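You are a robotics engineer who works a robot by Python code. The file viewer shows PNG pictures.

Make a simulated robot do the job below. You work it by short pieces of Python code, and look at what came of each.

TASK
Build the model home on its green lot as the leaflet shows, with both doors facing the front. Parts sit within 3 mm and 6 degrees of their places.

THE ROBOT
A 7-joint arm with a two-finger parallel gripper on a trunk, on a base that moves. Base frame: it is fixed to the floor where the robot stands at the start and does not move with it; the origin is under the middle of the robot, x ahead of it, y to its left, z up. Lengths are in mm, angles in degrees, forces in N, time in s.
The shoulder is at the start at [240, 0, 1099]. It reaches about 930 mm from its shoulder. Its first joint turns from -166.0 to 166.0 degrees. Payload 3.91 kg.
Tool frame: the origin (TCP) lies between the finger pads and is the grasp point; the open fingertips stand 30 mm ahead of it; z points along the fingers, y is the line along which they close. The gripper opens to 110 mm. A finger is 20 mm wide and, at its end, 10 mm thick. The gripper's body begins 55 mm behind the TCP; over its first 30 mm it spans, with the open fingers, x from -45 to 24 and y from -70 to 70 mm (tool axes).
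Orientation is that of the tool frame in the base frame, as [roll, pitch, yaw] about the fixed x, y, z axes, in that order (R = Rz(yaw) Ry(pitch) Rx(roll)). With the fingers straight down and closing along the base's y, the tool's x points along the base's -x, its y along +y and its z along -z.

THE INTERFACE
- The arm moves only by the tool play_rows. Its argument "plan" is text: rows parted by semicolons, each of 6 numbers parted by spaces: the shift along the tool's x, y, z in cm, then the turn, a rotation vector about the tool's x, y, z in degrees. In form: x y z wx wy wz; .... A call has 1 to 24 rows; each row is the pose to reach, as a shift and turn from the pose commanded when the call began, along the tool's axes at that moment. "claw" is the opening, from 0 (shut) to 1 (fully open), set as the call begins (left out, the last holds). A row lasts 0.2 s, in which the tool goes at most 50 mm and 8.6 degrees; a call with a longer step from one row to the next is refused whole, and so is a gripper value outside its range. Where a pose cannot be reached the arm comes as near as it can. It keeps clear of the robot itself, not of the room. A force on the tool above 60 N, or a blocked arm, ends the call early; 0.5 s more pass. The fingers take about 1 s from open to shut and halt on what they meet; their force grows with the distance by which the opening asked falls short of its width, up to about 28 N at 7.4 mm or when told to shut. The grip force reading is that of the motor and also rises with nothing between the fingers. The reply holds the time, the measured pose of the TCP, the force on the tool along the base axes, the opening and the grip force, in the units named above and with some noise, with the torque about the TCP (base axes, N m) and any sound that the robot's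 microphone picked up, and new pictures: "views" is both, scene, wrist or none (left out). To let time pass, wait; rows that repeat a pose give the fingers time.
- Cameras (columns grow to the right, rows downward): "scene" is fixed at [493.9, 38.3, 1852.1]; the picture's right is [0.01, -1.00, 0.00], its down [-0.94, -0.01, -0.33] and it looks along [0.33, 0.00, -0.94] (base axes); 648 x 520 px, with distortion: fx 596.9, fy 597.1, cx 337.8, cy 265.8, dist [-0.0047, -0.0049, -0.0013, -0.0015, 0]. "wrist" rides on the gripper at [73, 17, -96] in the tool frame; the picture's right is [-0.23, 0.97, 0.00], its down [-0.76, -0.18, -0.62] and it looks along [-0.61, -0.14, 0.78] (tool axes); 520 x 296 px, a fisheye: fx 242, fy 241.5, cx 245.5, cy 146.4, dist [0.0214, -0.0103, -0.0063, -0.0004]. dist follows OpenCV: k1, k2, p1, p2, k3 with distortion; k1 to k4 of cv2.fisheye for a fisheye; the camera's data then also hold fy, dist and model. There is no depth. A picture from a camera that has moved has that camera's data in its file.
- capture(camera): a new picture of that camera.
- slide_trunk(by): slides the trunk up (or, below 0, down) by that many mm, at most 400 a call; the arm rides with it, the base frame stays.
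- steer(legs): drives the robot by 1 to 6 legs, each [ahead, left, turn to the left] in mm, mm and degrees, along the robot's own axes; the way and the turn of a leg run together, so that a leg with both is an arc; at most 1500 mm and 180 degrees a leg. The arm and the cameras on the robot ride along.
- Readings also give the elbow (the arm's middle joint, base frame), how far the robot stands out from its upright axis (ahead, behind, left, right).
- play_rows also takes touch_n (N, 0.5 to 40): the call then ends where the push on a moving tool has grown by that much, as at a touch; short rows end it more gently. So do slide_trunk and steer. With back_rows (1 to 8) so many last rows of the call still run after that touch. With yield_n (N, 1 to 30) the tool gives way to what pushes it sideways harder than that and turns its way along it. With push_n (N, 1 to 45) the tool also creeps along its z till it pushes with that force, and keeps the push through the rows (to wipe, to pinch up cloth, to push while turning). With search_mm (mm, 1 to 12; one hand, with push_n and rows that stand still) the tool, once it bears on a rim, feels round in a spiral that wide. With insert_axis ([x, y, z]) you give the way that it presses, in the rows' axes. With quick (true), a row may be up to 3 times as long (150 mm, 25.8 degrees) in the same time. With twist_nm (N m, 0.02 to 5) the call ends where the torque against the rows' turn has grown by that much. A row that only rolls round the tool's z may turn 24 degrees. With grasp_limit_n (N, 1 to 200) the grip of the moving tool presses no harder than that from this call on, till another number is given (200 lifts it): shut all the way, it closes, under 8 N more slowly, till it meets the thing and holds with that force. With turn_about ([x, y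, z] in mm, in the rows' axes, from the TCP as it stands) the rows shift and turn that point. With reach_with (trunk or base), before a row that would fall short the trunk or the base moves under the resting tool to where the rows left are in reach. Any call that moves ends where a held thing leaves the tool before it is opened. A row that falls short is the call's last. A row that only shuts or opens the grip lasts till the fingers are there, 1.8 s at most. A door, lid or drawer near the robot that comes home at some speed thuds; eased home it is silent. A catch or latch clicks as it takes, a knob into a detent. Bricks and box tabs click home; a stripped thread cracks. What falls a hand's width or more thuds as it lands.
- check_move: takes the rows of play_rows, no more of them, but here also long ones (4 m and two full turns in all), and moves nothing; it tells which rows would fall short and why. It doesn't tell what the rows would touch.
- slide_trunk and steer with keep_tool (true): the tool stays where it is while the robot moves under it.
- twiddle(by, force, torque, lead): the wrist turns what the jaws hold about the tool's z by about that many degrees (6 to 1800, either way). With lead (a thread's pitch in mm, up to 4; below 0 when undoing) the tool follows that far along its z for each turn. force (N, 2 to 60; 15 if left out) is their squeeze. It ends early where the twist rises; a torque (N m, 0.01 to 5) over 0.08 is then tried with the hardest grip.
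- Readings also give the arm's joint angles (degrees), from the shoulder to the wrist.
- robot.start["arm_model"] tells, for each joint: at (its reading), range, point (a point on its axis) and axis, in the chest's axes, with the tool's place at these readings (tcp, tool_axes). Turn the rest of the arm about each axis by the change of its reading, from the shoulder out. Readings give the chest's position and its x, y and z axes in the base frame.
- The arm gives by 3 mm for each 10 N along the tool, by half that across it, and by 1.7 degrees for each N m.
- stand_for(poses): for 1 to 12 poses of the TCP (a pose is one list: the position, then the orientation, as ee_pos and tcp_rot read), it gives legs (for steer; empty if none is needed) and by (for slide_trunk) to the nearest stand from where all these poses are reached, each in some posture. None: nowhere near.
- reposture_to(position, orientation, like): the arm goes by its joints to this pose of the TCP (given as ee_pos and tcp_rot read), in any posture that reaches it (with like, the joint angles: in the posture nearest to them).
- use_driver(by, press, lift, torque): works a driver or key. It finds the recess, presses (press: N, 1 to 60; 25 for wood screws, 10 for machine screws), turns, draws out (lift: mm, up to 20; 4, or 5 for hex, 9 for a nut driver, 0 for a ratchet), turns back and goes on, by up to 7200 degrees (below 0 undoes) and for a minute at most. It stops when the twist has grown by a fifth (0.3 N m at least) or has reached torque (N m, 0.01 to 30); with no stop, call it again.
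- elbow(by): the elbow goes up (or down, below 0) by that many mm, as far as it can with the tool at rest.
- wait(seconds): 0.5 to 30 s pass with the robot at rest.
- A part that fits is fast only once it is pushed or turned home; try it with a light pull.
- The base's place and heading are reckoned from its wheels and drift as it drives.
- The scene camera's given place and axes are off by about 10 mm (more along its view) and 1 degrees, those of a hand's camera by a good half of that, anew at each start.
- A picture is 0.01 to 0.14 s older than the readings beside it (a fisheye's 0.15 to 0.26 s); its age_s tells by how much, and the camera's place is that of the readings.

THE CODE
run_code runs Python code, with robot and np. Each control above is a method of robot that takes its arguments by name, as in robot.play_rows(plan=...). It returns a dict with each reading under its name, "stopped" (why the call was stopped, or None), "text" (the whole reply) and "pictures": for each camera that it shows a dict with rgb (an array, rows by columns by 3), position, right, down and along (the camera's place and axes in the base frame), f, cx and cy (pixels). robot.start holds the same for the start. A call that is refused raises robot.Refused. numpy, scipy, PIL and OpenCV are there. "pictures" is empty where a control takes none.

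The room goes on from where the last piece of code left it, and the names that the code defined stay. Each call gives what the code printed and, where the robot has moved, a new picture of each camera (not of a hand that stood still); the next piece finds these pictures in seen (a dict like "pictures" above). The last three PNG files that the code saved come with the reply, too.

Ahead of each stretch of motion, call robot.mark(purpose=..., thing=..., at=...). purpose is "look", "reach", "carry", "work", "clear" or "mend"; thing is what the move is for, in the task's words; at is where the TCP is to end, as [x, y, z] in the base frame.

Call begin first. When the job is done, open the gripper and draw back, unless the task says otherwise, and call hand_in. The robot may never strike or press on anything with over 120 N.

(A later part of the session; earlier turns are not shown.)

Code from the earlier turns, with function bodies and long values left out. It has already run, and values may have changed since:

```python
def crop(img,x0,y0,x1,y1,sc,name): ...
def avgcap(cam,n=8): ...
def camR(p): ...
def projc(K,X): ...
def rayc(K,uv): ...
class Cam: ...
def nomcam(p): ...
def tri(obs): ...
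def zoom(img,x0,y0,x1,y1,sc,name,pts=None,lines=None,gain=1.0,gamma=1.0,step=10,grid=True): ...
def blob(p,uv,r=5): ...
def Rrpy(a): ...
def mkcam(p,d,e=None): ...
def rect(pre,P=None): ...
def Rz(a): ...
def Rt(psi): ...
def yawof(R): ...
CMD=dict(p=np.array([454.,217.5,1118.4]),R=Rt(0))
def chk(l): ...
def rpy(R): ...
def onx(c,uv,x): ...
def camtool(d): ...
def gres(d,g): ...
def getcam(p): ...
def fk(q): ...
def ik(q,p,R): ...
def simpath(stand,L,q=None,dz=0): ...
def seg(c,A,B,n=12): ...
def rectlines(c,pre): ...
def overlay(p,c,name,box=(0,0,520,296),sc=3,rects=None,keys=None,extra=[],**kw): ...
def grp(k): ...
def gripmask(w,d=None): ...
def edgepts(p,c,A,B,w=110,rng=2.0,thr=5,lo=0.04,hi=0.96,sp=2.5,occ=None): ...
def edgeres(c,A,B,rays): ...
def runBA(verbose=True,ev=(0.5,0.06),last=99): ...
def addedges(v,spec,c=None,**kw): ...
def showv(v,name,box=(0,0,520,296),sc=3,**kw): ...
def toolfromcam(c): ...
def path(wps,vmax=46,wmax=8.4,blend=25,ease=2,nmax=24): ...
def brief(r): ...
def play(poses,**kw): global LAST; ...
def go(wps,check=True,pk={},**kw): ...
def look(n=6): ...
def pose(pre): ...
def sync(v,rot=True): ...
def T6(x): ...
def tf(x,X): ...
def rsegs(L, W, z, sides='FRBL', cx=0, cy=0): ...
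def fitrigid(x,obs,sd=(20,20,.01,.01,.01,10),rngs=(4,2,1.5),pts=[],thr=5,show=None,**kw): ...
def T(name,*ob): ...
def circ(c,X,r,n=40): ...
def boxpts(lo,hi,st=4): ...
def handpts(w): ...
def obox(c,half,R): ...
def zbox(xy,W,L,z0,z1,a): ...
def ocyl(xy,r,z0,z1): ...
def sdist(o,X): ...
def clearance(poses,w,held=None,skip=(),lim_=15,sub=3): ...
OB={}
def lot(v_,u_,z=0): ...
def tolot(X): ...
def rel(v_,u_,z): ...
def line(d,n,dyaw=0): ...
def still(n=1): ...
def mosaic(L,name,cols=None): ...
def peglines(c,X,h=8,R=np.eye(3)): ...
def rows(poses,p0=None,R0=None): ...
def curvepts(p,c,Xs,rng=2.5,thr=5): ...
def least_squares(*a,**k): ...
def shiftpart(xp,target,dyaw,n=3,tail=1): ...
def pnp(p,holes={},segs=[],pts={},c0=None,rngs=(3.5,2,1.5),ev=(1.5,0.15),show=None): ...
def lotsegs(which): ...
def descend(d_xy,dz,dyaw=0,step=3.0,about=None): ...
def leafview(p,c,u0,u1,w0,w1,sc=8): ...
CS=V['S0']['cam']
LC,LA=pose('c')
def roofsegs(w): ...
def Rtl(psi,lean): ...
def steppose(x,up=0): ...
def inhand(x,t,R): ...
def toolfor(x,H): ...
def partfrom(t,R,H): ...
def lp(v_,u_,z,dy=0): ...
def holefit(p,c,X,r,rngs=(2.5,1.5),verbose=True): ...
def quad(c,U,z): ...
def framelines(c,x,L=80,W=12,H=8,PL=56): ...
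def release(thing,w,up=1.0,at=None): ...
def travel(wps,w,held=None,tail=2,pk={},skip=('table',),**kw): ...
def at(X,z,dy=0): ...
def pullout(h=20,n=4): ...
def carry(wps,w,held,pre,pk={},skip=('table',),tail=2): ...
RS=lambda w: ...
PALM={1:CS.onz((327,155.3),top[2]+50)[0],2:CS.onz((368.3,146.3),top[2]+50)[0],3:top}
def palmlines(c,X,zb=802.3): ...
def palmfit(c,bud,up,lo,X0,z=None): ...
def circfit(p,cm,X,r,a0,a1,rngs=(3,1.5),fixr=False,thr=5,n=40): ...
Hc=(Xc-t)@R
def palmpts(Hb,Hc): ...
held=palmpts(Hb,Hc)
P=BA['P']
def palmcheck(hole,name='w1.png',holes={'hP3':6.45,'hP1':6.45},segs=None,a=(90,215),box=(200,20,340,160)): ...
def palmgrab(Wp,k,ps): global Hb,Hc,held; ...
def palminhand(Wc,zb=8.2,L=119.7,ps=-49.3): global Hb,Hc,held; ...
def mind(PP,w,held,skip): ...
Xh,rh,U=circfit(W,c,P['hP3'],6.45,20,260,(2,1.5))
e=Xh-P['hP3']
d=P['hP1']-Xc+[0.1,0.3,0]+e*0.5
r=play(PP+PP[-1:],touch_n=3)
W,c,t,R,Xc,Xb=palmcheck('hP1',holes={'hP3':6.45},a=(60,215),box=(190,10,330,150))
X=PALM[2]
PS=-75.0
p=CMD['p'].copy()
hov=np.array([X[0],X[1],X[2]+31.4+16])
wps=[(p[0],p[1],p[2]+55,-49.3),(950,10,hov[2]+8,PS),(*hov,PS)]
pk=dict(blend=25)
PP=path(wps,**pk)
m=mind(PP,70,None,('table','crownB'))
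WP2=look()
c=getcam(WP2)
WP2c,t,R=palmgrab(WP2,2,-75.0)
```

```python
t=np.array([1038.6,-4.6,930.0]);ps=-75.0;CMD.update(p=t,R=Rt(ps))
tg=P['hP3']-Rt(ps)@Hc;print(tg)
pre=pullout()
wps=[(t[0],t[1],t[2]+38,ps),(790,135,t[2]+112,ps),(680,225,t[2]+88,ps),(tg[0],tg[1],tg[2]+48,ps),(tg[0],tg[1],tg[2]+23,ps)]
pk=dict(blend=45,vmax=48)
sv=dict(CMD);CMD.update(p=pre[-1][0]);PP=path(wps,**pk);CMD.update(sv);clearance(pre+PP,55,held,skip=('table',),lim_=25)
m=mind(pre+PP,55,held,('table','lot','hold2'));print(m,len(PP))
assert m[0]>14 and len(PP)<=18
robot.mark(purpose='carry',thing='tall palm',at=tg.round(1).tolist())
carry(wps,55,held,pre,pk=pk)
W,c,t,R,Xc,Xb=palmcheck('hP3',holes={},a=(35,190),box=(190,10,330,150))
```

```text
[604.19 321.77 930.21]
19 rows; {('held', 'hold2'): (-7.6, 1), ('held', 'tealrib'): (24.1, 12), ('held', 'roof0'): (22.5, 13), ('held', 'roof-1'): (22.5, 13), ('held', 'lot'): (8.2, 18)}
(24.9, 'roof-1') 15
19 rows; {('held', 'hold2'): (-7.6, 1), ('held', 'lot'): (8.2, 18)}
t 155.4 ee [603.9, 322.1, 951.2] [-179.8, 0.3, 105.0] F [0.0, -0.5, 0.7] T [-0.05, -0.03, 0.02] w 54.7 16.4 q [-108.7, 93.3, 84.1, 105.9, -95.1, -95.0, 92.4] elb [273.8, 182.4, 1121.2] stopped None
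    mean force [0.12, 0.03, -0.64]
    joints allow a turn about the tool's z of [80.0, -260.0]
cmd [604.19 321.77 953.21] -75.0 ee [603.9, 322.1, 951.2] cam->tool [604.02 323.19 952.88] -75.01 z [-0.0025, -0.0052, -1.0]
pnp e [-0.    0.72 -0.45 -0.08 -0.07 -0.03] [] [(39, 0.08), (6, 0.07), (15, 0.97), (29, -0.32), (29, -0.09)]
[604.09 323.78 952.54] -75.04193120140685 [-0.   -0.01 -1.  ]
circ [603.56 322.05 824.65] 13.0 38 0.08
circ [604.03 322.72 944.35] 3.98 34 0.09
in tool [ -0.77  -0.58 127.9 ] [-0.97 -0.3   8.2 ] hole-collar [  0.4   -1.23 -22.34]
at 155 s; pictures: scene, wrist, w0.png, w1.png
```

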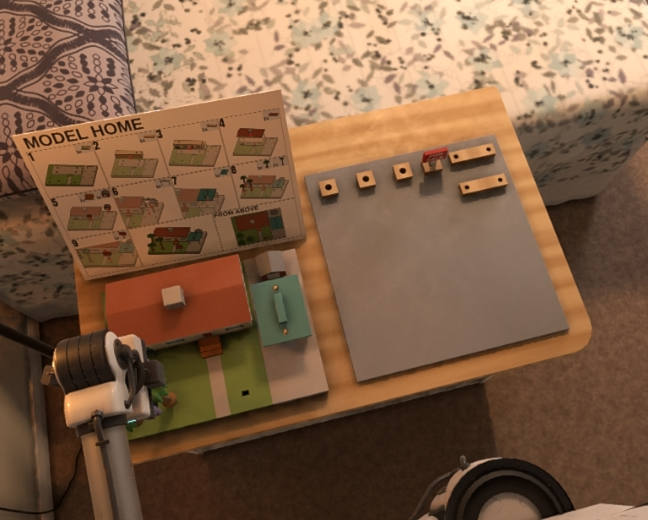

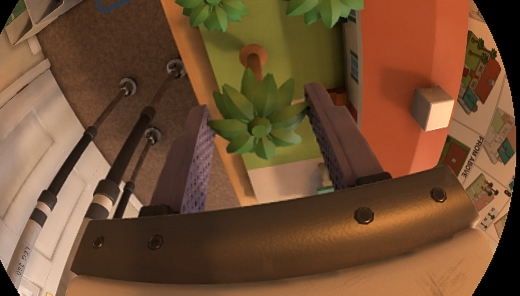

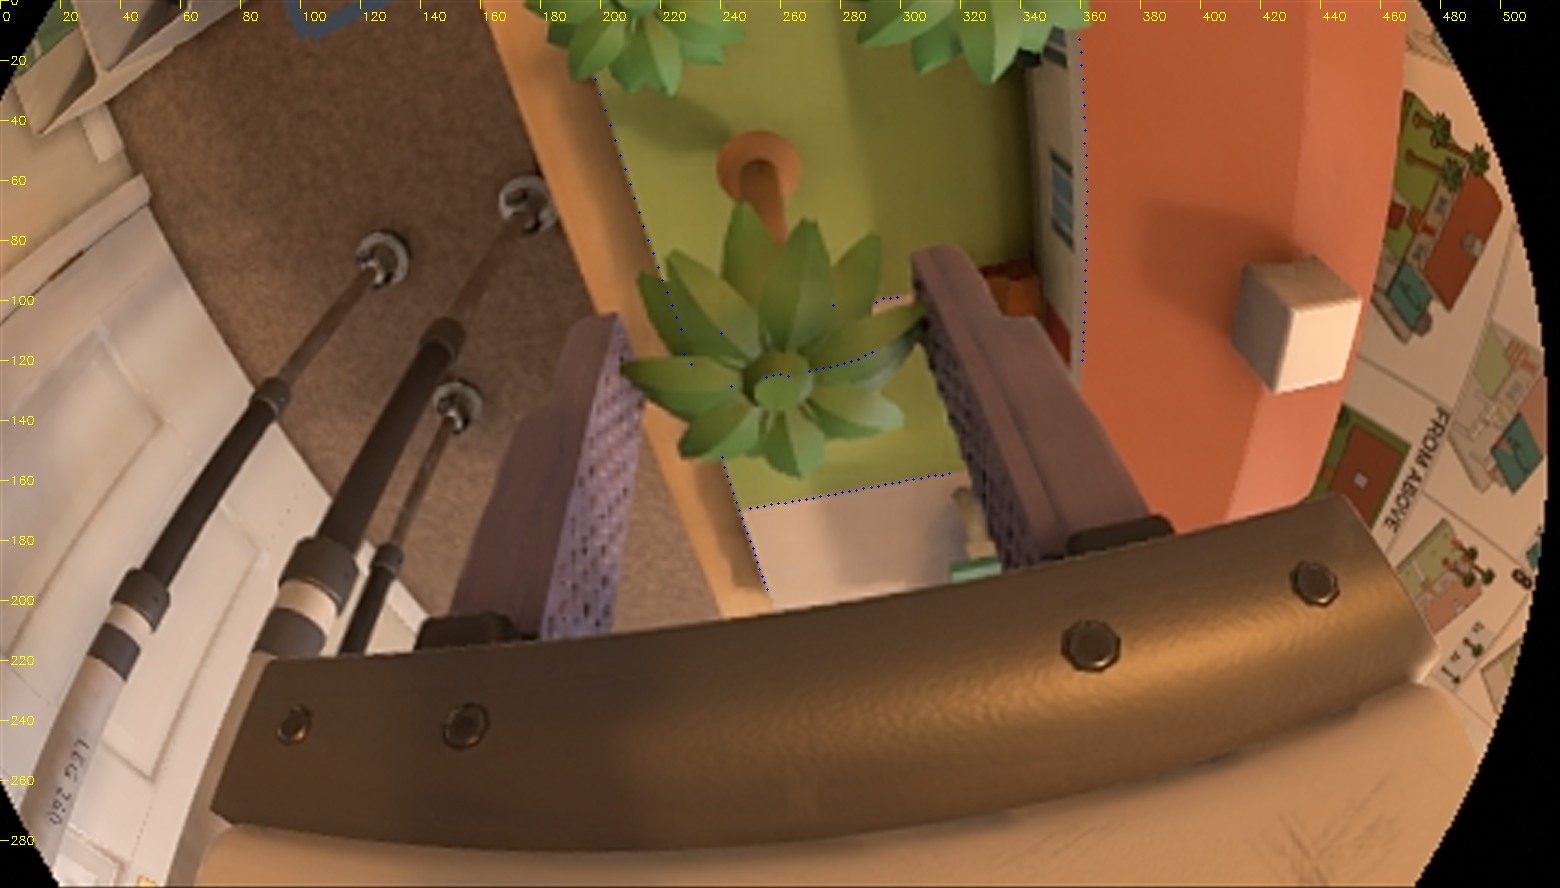

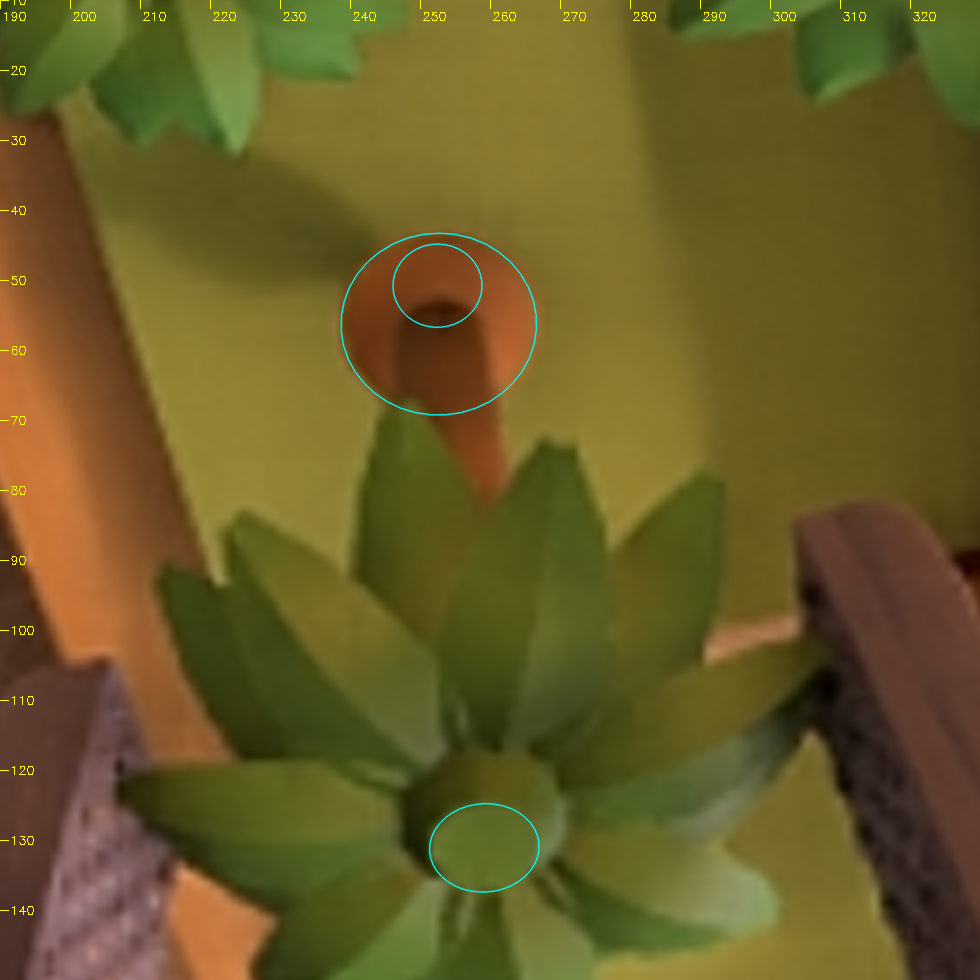

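```python
W,c,t,R,Xc,Xb=palmcheck('hP3',holes={},segs=lotsegs('cF dF')+RS('eF'),a=(35,190),box=(190,10,330,150))
print([ (k,c.proj(P[k])[0].round(1).tolist()) for k in ['dF','wFL']])
S=avgcap('scene',12)
zoom(S,145,380,195,425,18,'s1.png',gain=1.4,lines=[circ(CS,P['hP3'],6.45),circ(CS,Xc,13)])
A,B=lotsegs('wL')[0];zoom(W,270,80,350,130,10,'w1.png',gain=1.2,lines=[seg(c,A,B)])
```

```text
cmd [604.19 321.77 953.21] -75.0 ee [603.9, 322.1, 951.2] cam->tool [604.02 323.19 952.88] -75.01 z [-0.0025, -0.0052, -1.0]
pnp e [ 0.42 -0.37 -0.49 -0.03 -0.03 -0.04] [] [(37, 0.06), (29, -0.0), (29, -0.02)]
[604.44 322.77 952.43] -75.05144619017942 [-0.   -0.01 -1.  ]
circ [603.83 321.14 824.53] 13.0 38 0.08
circ [604.41 321.72 944.23] 3.99 35 0.1
in tool [ -0.79  -0.59 127.9 ] [-0.97 -0.27  8.2 ] hole-collar [  0.13  -0.32 -22.22]
[('dF', [246.4, 170.0]), ('wFL', [227.4, 112.3])]
at 155 s; pictures: w0.png, s1.png, w1.png
```

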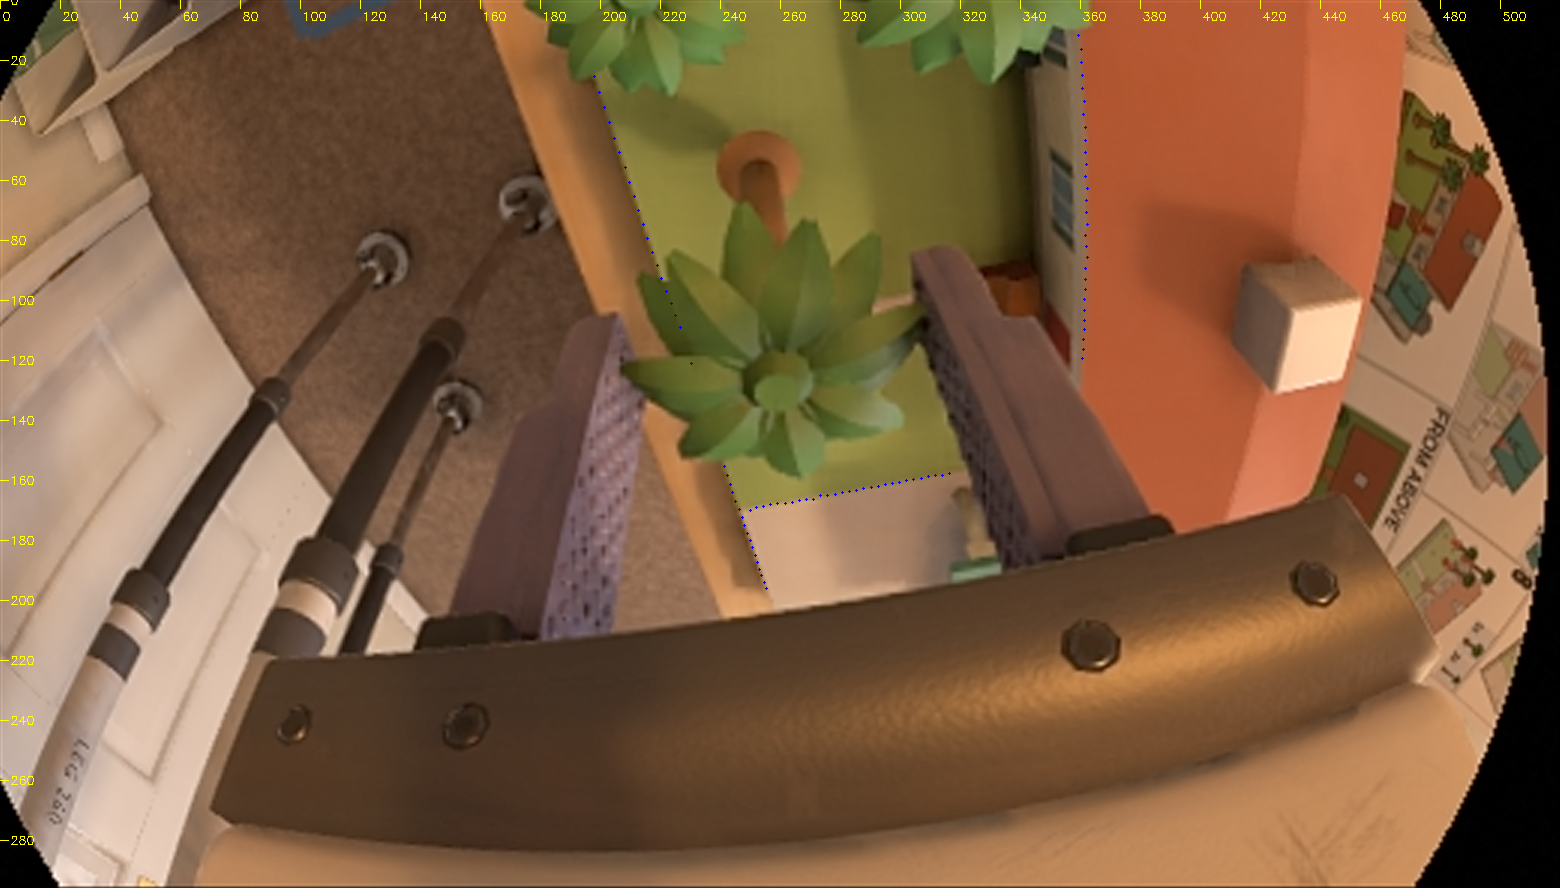

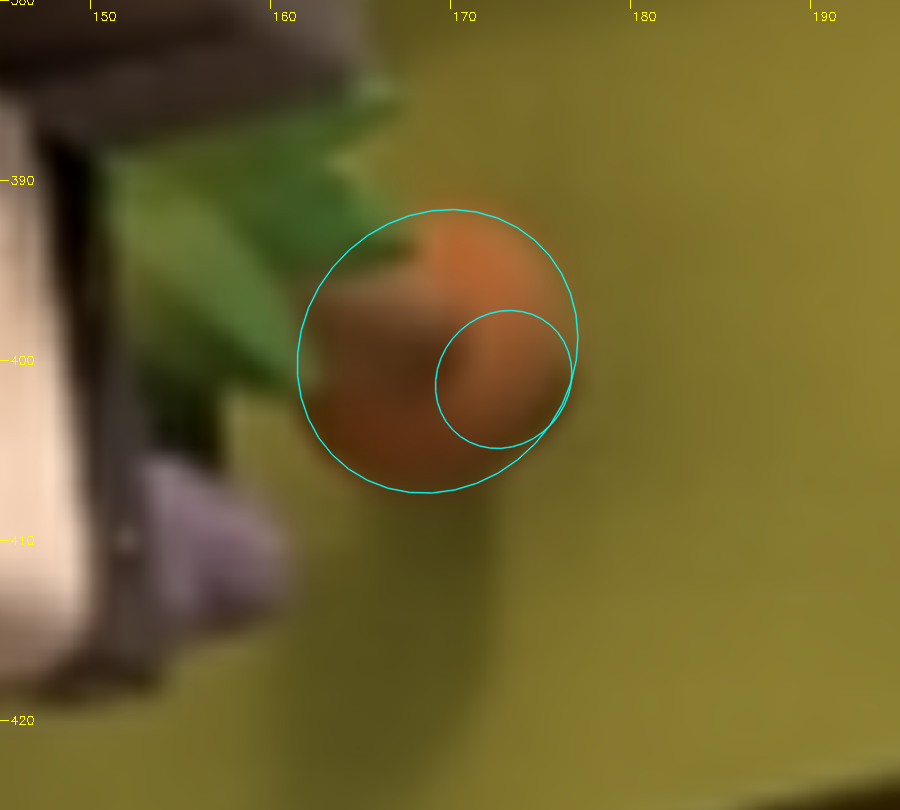

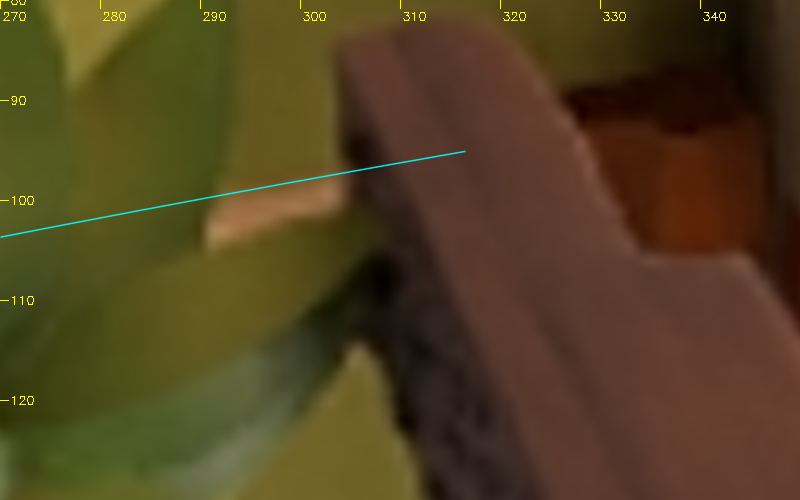

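```python
PP=descend([0.0,-0.7],23.2)
r=play(PP+PP[-1:],touch_n=3);print(r['text'].splitlines()[-1])
W,c,t,R,Xc,Xb=palmcheck('hP3',holes={},segs=lotsegs('cF dF')+RS('eF'),a=(35,190),box=(190,10,330,150))
# sign, from pictures already taken
sgs=rsegs(45,8,0,'FBLR') if True else None
```

```text
t 157.6 ee [603.6, 321.4, 929.9] [-179.8, 0.3, 105.0] F [-0.6, 0.7, 0.5] T [0.02, 0.03, -0.02] w 54.7 17.0 q [-108.9, 92.2, 86.5, 106.6, -93.3, -92.9, 92.1] elb [271.8, 186.4, 1117.8] stopped None
    joints allow a turn about the tool's z of [80.0, -260.0]
chest axes: [[0.9662, 0.2578, 0.0], [-0.2578, 0.9662, 0.0], [0.0, 0.0, 1.0]]
cmd [604.19 321.07 930.01] -75.0 ee [603.6, 321.4, 929.9] cam->tool [604.63 322.1  929.61] -74.89 z [-0.0019, -0.0041, -1.0]
pnp e [-0.15 -0.71  0.6  -0.06 -0.01 -0.06] [] [(32, -0.02), (30, -0.02), (30, -0.01)]
[604.41 321.28 930.28] -74.95208741590093 [-0.   -0.01 -1.  ]
circ [604.01 319.85 802.39] 13.0 36 0.1
circ [604.33 320.22 922.09] 3.97 33 0.08
in tool [ -0.7   -0.37 127.9 ] [-0.97 -0.33  8.2 ] hole-collar [-0.05  0.98 -0.08]
at 158 s; pictures: scene, wrist, w0.png, w1.png
```

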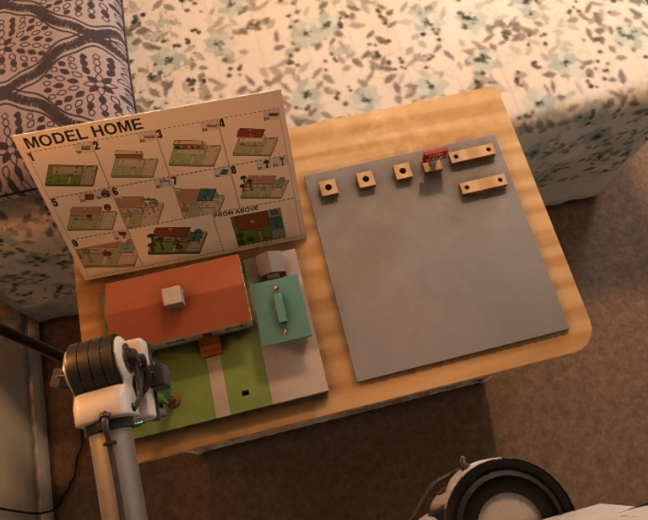

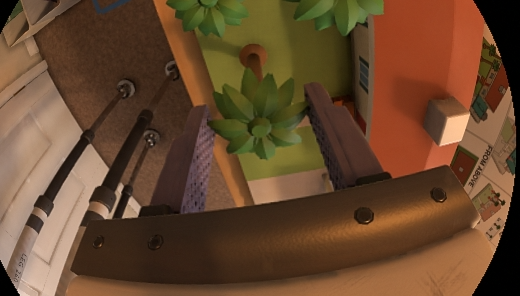

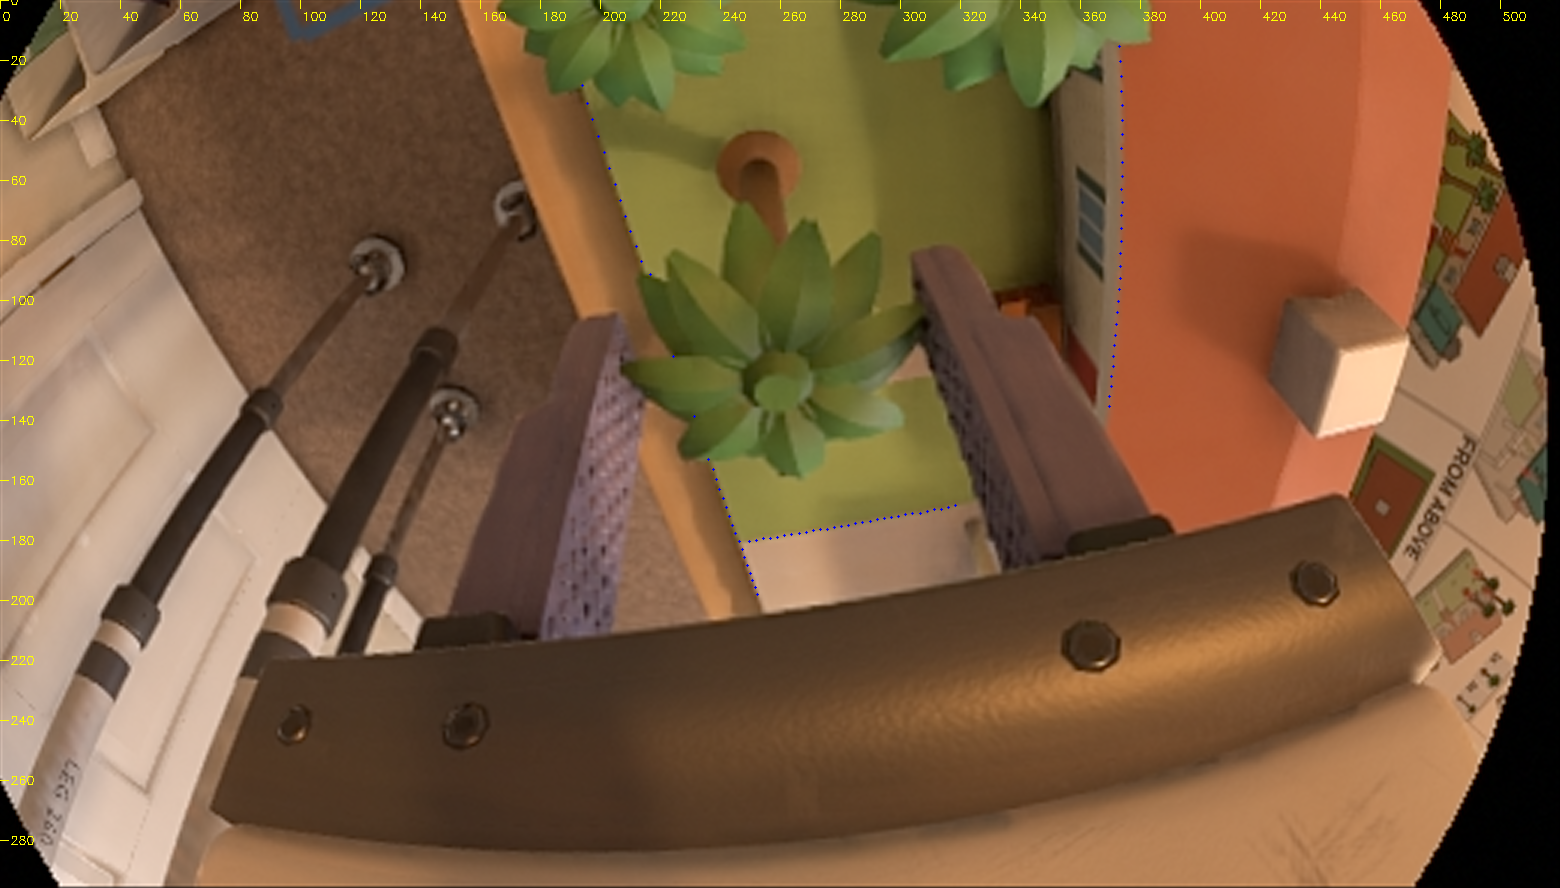

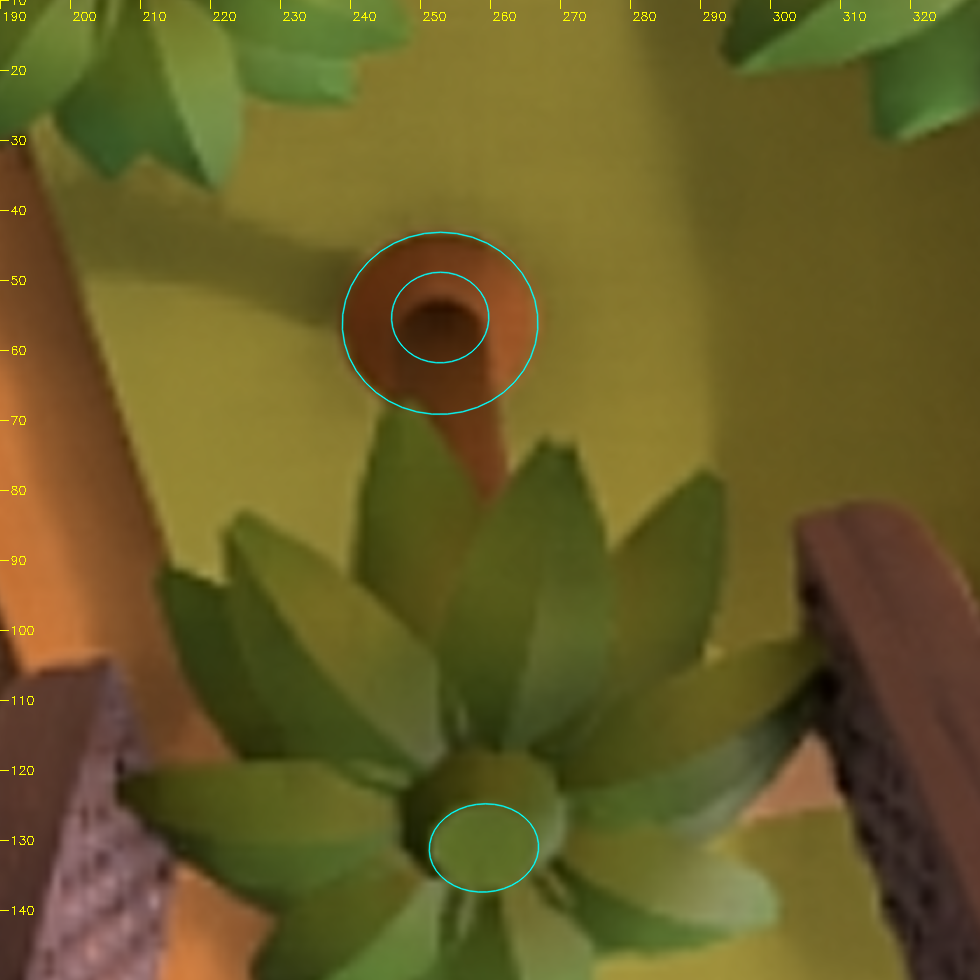

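```python
PS=-74.7;p=CMD['p'].copy()
xS=np.array([1074.0,-133.6,854.5,0,0,15.5])
OB['sign']=zbox(xS,8,46,786,855,LA)
hov=np.array([xS[0],xS[1],xS[2]+31.4+18])
wps=[(p[0],p[1],p[2]+58,-75),(760,165,975,PS),(1020,-80,hov[2]+24,PS),(*hov,PS)]
OB['crownC']=ocyl(P['hP3'],28.7,902,922.3);OB['trunkC']=ocyl(P['hP3'],6.5,802,922)
pk=dict(blend=25)
PP=path(wps,**pk);clearance(PP,70,lim_=30,skip=('table',));print([q[0].round(0).tolist() for q in PP])
m=mind(PP,70,None,('table','crownC'));print(m,mind(PP,70,None,('table',)));assert m[0]>14
release('tall palm',70,up=0)
robot.mark(purpose='reach',thing='sign',at=[round(xS[0],1),round(xS[1],1),868.0])
travel(wps,70,pk=pk)
WS=look();c=getcam(WS)
S=avgcap('scene',8)
sg=rsegs(45.3,7.6,0)
x=fitrigid(xS,[(WS,c,sg)],sd=(10,10,.01,.01,.01,5),show={0:('w1.png',(200,20,320,140),8)})
x2=fitrigid(x,[(WS,c,sg),(S,CS,sg)],sd=(10,10,5,.01,.01,5),rngs=(1.5,1),show={1:('s1.png',(410,135,460,185),16)})
```

```text
18 rows; {('f+', 'crownB'): (27.6, 0), ('f+', 'crownC'): (6.6, 0), ('f+', 'trunkC'): (28.8, 0), ('f-', 'crownC'): (6.0, 0), ('f-', 'trunkC'): (28.0, 1)}
[[604.0, 321.0, 945.0], [605.0, 320.0, 974.0], [633.0, 292.0, 986.0], [664.0, 261.0, 983.0], [695.0, 230.0, 980.0], [727.0, 198.0, 978.0], [758.0, 167.0, 975.0], [790.0, 137.0, 970.0], [822.0, 107.0, 964.0], [854.0, 77.0, 958.0], [886.0, 47.0, 952.0], [918.0, 16.0, 946.0], [950.0, -14.0, 941.0], [982.0, -44.0, 935.0], [1013.0, -74.0, 929.0], [1044.0, -104.0, 917.0], [1064.0, -124.0, 908.0], [1074.0, -134.0, 904.0]]
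(27.6, 'crownB') (6.0, 'crownC')
t 158.8 ee [603.6, 321.4, 929.9] [-179.8, 0.2, 105.0] F [0.1, -0.6, -0.5] T [0.02, 0.02, -0.01] w 69.6 0.1 q [-109.0, 92.2, 86.5, 106.6, -93.3, -92.9, 92.1] elb [270.6, 180.9, 1118.3] stopped None
    mean force [0.0, 0.11, -0.01]
    joints allow a turn about the tool's z of [80.0, -260.0]
18 rows; {('f+', 'crownC'): (6.6, 0), ('f-', 'crownC'): (6.0, 0)}
t 163.1 ee [1073.4, -133.3, 903.6] [179.9, 0.3, 105.5] F [-0.1, -0.1, 0.7] T [0.0, -0.02, -0.01] w 69.6 0.0 q [-20.2, 94.0, 94.1, 69.8, -95.3, -87.3, 40.1] elb [757.2, 41.9, 1124.4] stopped None
    mean force [0.54, 0.0, -0.01]
    joints allow a turn about the tool's z of [130.0, -210.0]
cmd [1074.  -133.6  903.9] -74.7 ee [1073.4, -133.3, 903.6] cam->tool [1072.95 -132.68  904.71] -74.44 z [0.0005, -0.0041, -1.0]
fit [1072.95 -133.98  854.5    -0.      0.     15.51] sd [0.05 0.1  0.01 0.01 0.01 0.22] [(0, 24, 0.08), (0, 4, 0.05), (0, 22, 0.22), (0, 5, 0.08)]
fit [1072.92 -133.76  855.02    0.      0.     15.48] sd [0.06 0.19 0.37 0.01 0.01 0.22] [(0, 24, 0.01), (0, 4, -0.1), (0, 21, 0.08), (0, 5, 0.02), (1, 6, -0.1), (1, 2, 0.67), (1, 8, -0.03)]
at 163 s; pictures: scene, wrist, w1.png, s1.png
```

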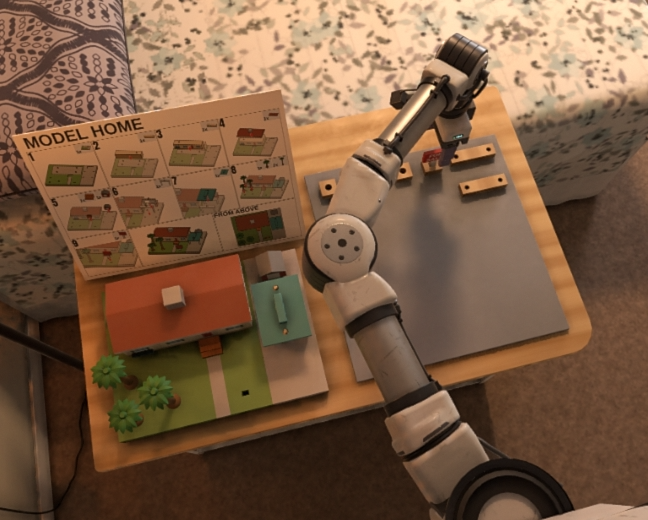

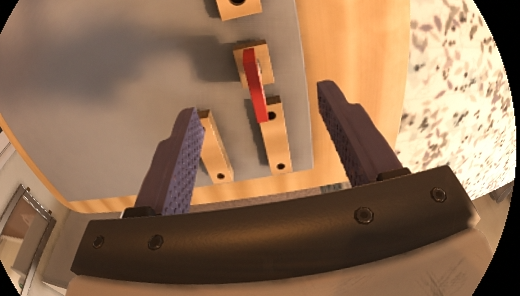

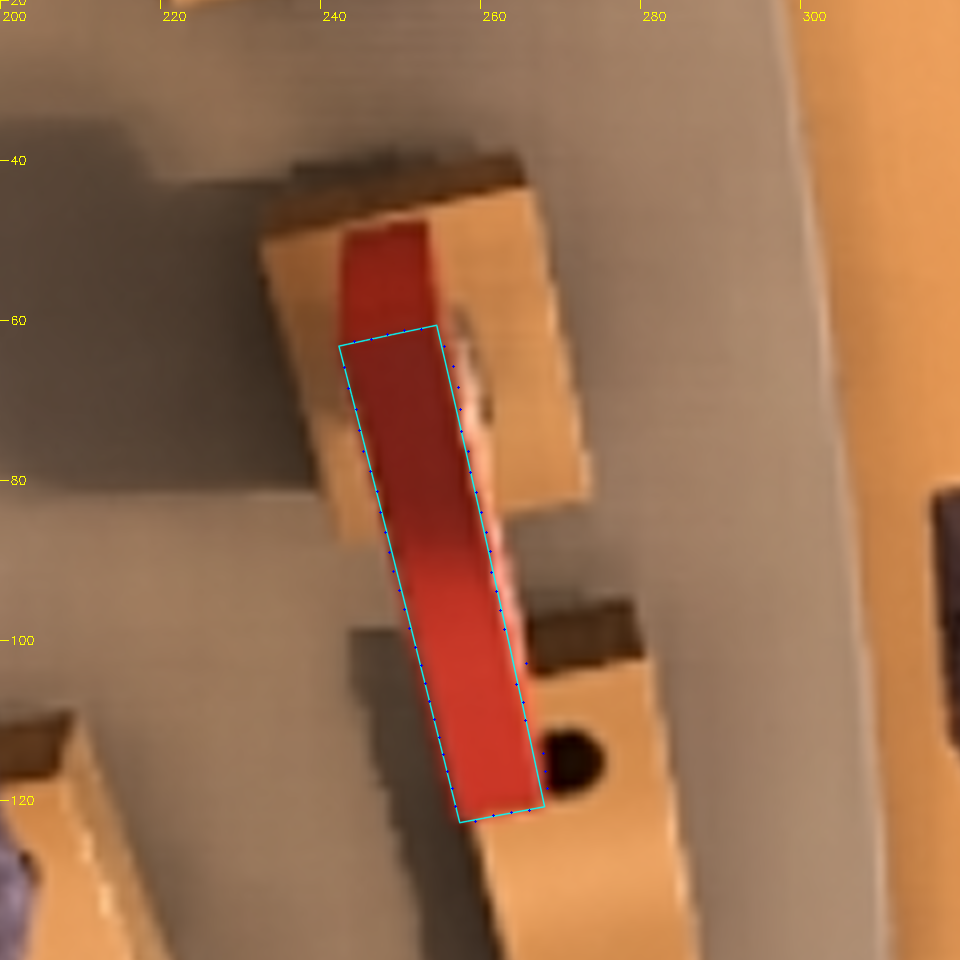

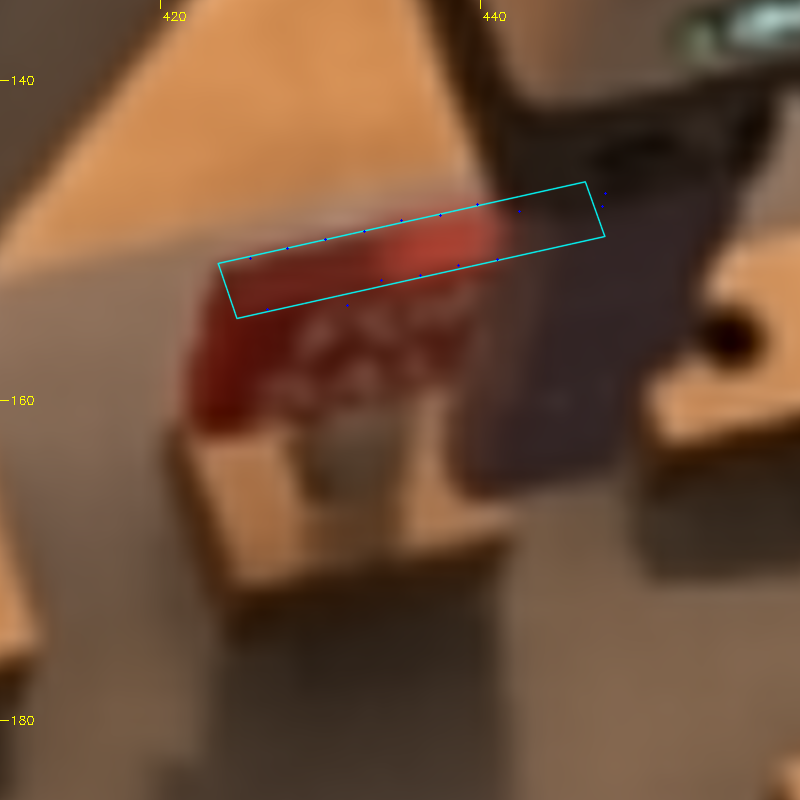

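```python
t,R=toolfromcam(c)
Q=c.onz(np.array([(232.5,50.3),(265.8,43.3),(274,82),(242.3,88.5)]),802.3);print(Q,Q.mean(0),np.linalg.norm(Q-np.roll(Q,1,0),axis=1))
hs=rsegs(35.5,26,0)
xh=fitrigid(np.r_[Q.mean(0),0,0,15.3],[(WS,c,hs)],sd=(5,5,.01,.01,.01,5),rngs=(2,1.5))
assert np.linalg.norm(xh[:2]-x[:2])<2
CMD.update(p=t,R=Rt(yawof(R)));g=np.r_[x[:2],868.0];ps=x[5]-90
PP=path([(g[0],g[1],t[2]-12,ps),(*g,ps)],vmax=11,blend=5,ease=1);clearance(PP,26,lim_=20)
r=play(PP+PP[-1:],claw=26/110);assert not r['stopped'] and np.linalg.norm(r['ft_force'])<3
r=play(still(2),claw=0,grasp_limit_n=20)
WSc=look();cc=getcam(WSc);t,R=toolfromcam(cc)
xh2=fitrigid(xh,[(WSc,cc,rsegs(35.5,26,0,'FBL'))],sd=(5,5,.01,.01,.01,5),rngs=(3,1.5),show={0:('w0.png',(200,30,320,180),7)})
xc=fitrigid(x,[(WSc,cc,sg)],sd=(10,10,.01,.01,.01,5),show={0:('w1.png',(200,30,320,180),7)})
print(inhand(xc,t,R),inhand(xh2,t,R)[0])
```

```text
[[1054.93 -120.94  802.3 ]
 [1081.5  -113.71  802.3 ]
 [1091.41 -148.14  802.3 ]
 [1064.11 -155.86  802.3 ]] [1072.99 -134.66  802.3 ] [36.1  27.54 35.82 28.36]
fit [1072.25 -134.66  802.3    -0.     -0.     15.85] sd [0.1  0.1  0.01 0.01 0.01 0.48] [(0, 15, 0.19), (0, 7, 0.33), (0, 9, 0.84), (0, 12, 0.13)]
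5 rows; {('f+', 'sign'): (7.8, 2), ('f-', 'sign'): (10.1, 4)}
t 164.8 ee [1074.0, -135.0, 866.8] [-180.0, 0.2, 105.5] F [0.3, -0.6, 0.4] T [-0.03, 0.02, 0.01] w 33.9 0.0 q [-19.9, 90.7, 95.3, 69.6, -92.7, -85.2, 39.9] elb [760.2, 39.4, 1099.2] stopped None
    joints allow a turn about the tool's z of [130.0, -210.0]
t 166.0 ee [1074.0, -135.0, 866.8] [-180.0, 0.2, 105.4] F [0.7, -0.6, 0.8] T [0.01, 0.01, -0.01] w 6.8 21.2 q [-19.8, 90.7, 95.3, 69.5, -92.7, -85.2, 39.9] elb [760.2, 39.4, 1099.2] stopped None
    mean force [-0.07, 0.09, 0.36]
    joints allow a turn about the tool's z of [130.0, -210.0]
cmd [1072.95 -133.98  868.  ] -74.49 ee [1074.0, -135.0, 866.8] cam->tool [1073.7  -135.25  867.08] -74.52 z [-0.0011, -0.0038, -1.0]
fit [1072.93 -135.78  802.3    -0.      0.     15.37] sd [0.11 0.08 0.01 0.01 0.01 0.5 ] [(0, 11, 0.09), (0, 6, 1.2), (0, 15, 0.01)]
fit [1073.14 -134.67  854.5    -0.      0.     16.21] sd [9.6  2.79 0.01 0.01 0.01 2.45] [(0, 6, 0.01)]
(array([ 0.76, -0.35, 12.58]), array([[ 0.01,  1.  , -0.  ],
       [ 1.  , -0.01, -0.  ],
       [-0.  , -0.  , -1.  ]])) [-0.09 -0.75 64.78]
at 166 s; pictures: scene, wrist, w0.png, w1.png
```

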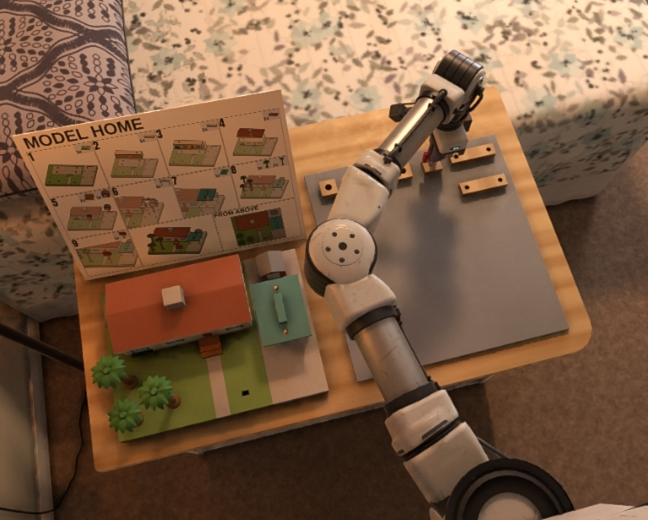

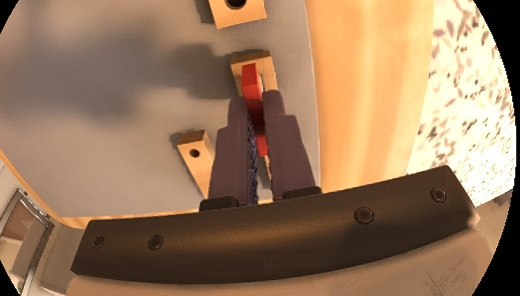

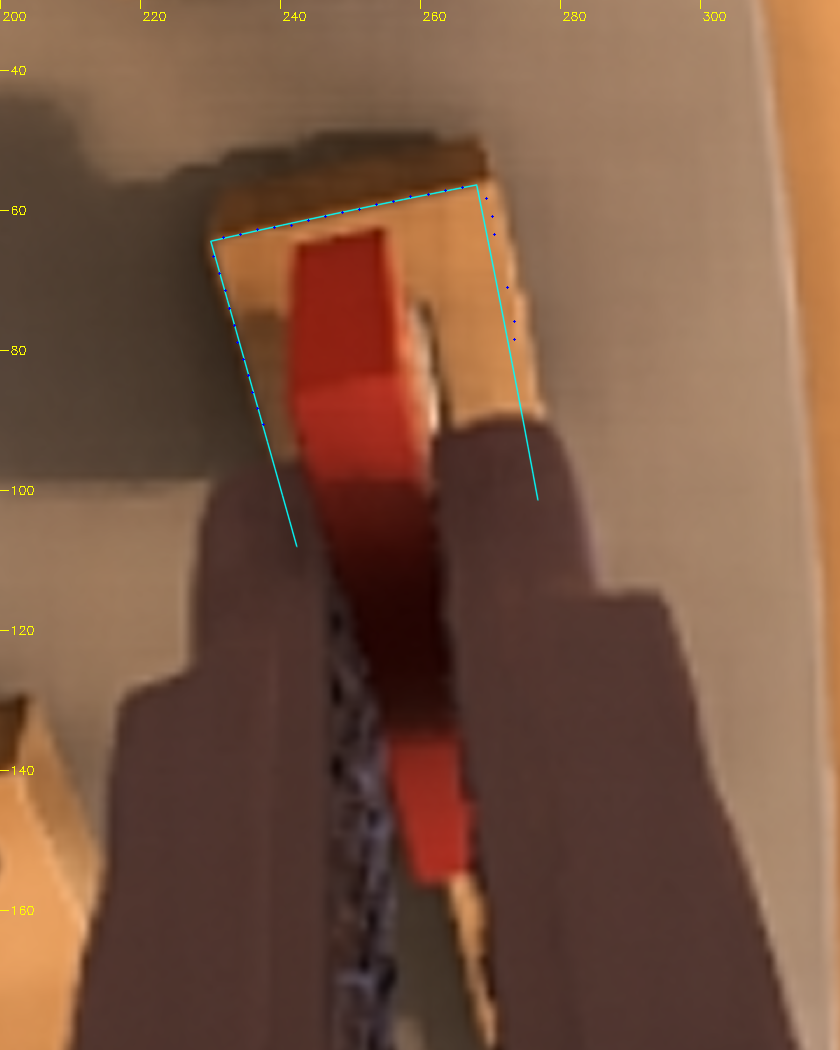

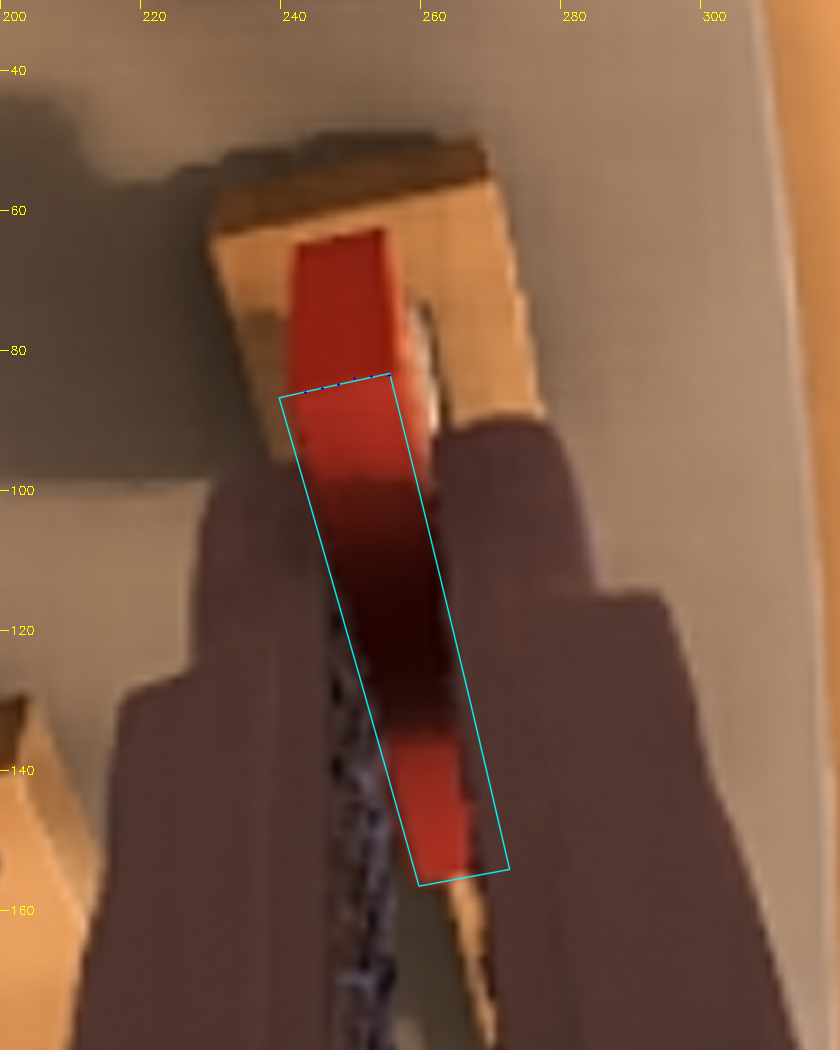

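```python
Hs=np.array([0.1,0.0,64.8]);ps=LA-90
held=np.r_[boxpts((-23,-4,12),(23,4,42),4),boxpts((-6,-4,42),(6,4,81.5),3)]
OB.pop('sign',None);OB['holdS']=zbox((1073.3,-135),28,36,786,802.3,LA)
CMD.update(p=t,R=Rt(yawof(R)))
tg=P['hS']-Rt(ps)@Hs;print(tg)
pre=pullout(22)
wps=[(t[0],t[1],t[2]+40,ps),(790,40,t[2]+98,ps),(680,115,t[2]+90,ps),(tg[0],tg[1],tg[2]+52,ps),(tg[0],tg[1],tg[2]+25,ps)]
pk=dict(blend=45,vmax=48)
sv=dict(CMD);CMD.update(p=pre[-1][0]);PP=path(wps,**pk);CMD.update(sv);clearance(pre+PP,7,held,skip=('table',),lim_=30)
m=mind(pre+PP,7,held,('table','lot','holdS'));print(m,len(PP),mind([(tg,Rt(ps))],30,None,('table',)))
assert m[0]>14 and len(PP)<=18
robot.mark(purpose='carry',thing='sign',at=tg.round(1).tolist())
carry(wps,7,held,pre,pk=pk)
W=look();c=pnp(W,segs=lotsegs('cF wL wR dF cR')+RS('eF'),show='w0.png');t,R=toolfromcam(c);print(t,yawof(R),R[:,2].round(4).tolist(),'hole-post',P['hS']-(t+R@Hs))
xl=np.r_[P['hS'],0,0,LA]
zoom(W,200,30,320,180,7,'w1.png',lines=[seg(c,tf(xl,A),tf(xl,B)) for A,B in rsegs(13.5,9.5,0)],step=20)
S=avgcap('scene',12);xp=np.r_[t+R@Hs,0,0,yawof(R)+90]
zoom(S,215,365,275,415,16,'s1.png',gain=1.3,lines=[seg(CS,tf(xl,A),tf(xl,B)) for A,B in rsegs(13.5,9.5,0)])
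```

```text
[621.71 198.9  867.11]
19 rows; {('held', 'frameBhold'): (28.3, 0), ('held', 'holdS'): (-7.9, 1), ('held', 'teal'): (21.8, 14), ('held', 'frame2'): (29.3, 14), ('held', 'tealrib'): (19.8, 14), ('held', 'frame2peg'): (28.6, 14), ('held', 'lot'): (8.5, 18)}
(23.5, 'teal') 15 (20.8, 'crownC')
19 rows; {('held', 'holdS'): (-7.9, 1), ('held', 'tealrib'): (19.8, 14), ('held', 'lot'): (8.5, 18)}
t 170.3 ee [623.1, 201.4, 891.9] [-179.9, 0.2, 104.9] F [-0.8, 0.3, -0.4] T [-0.02, 0.0, -0.03] w 6.8 20.6 q [-110.6, 90.2, 90.7, 127.3, -90.0, -89.3, 73.4] elb [263.2, 177.0, 1101.9] stopped None
    mean force [-0.15, 0.26, -0.54]
    joints allow a turn about the tool's z of [90.0, -240.0]
cmd [621.71 198.9  892.11] -74.74 ee [623.1, 201.4, 891.9] cam->tool [622.05 201.09 892.11] -75.08 z [-0.0001, -0.0041, -1.0]
pnp e [ 1.23  0.91 -0.64  0.01 -0.01 -0.08] [] [(17, 0.06), (20, 0.5), (55, -0.17), (26, -0.31), (22, 0.16), (23, -0.06)]
[623.22 202.01 891.45] -75.15823429860828 [0.0001, -0.0039, -1.0] hole-post [ -1.51  -2.86 -24.34]
at 170 s; pictures: scene, wrist, w0.png, w1.png, s1.png
```

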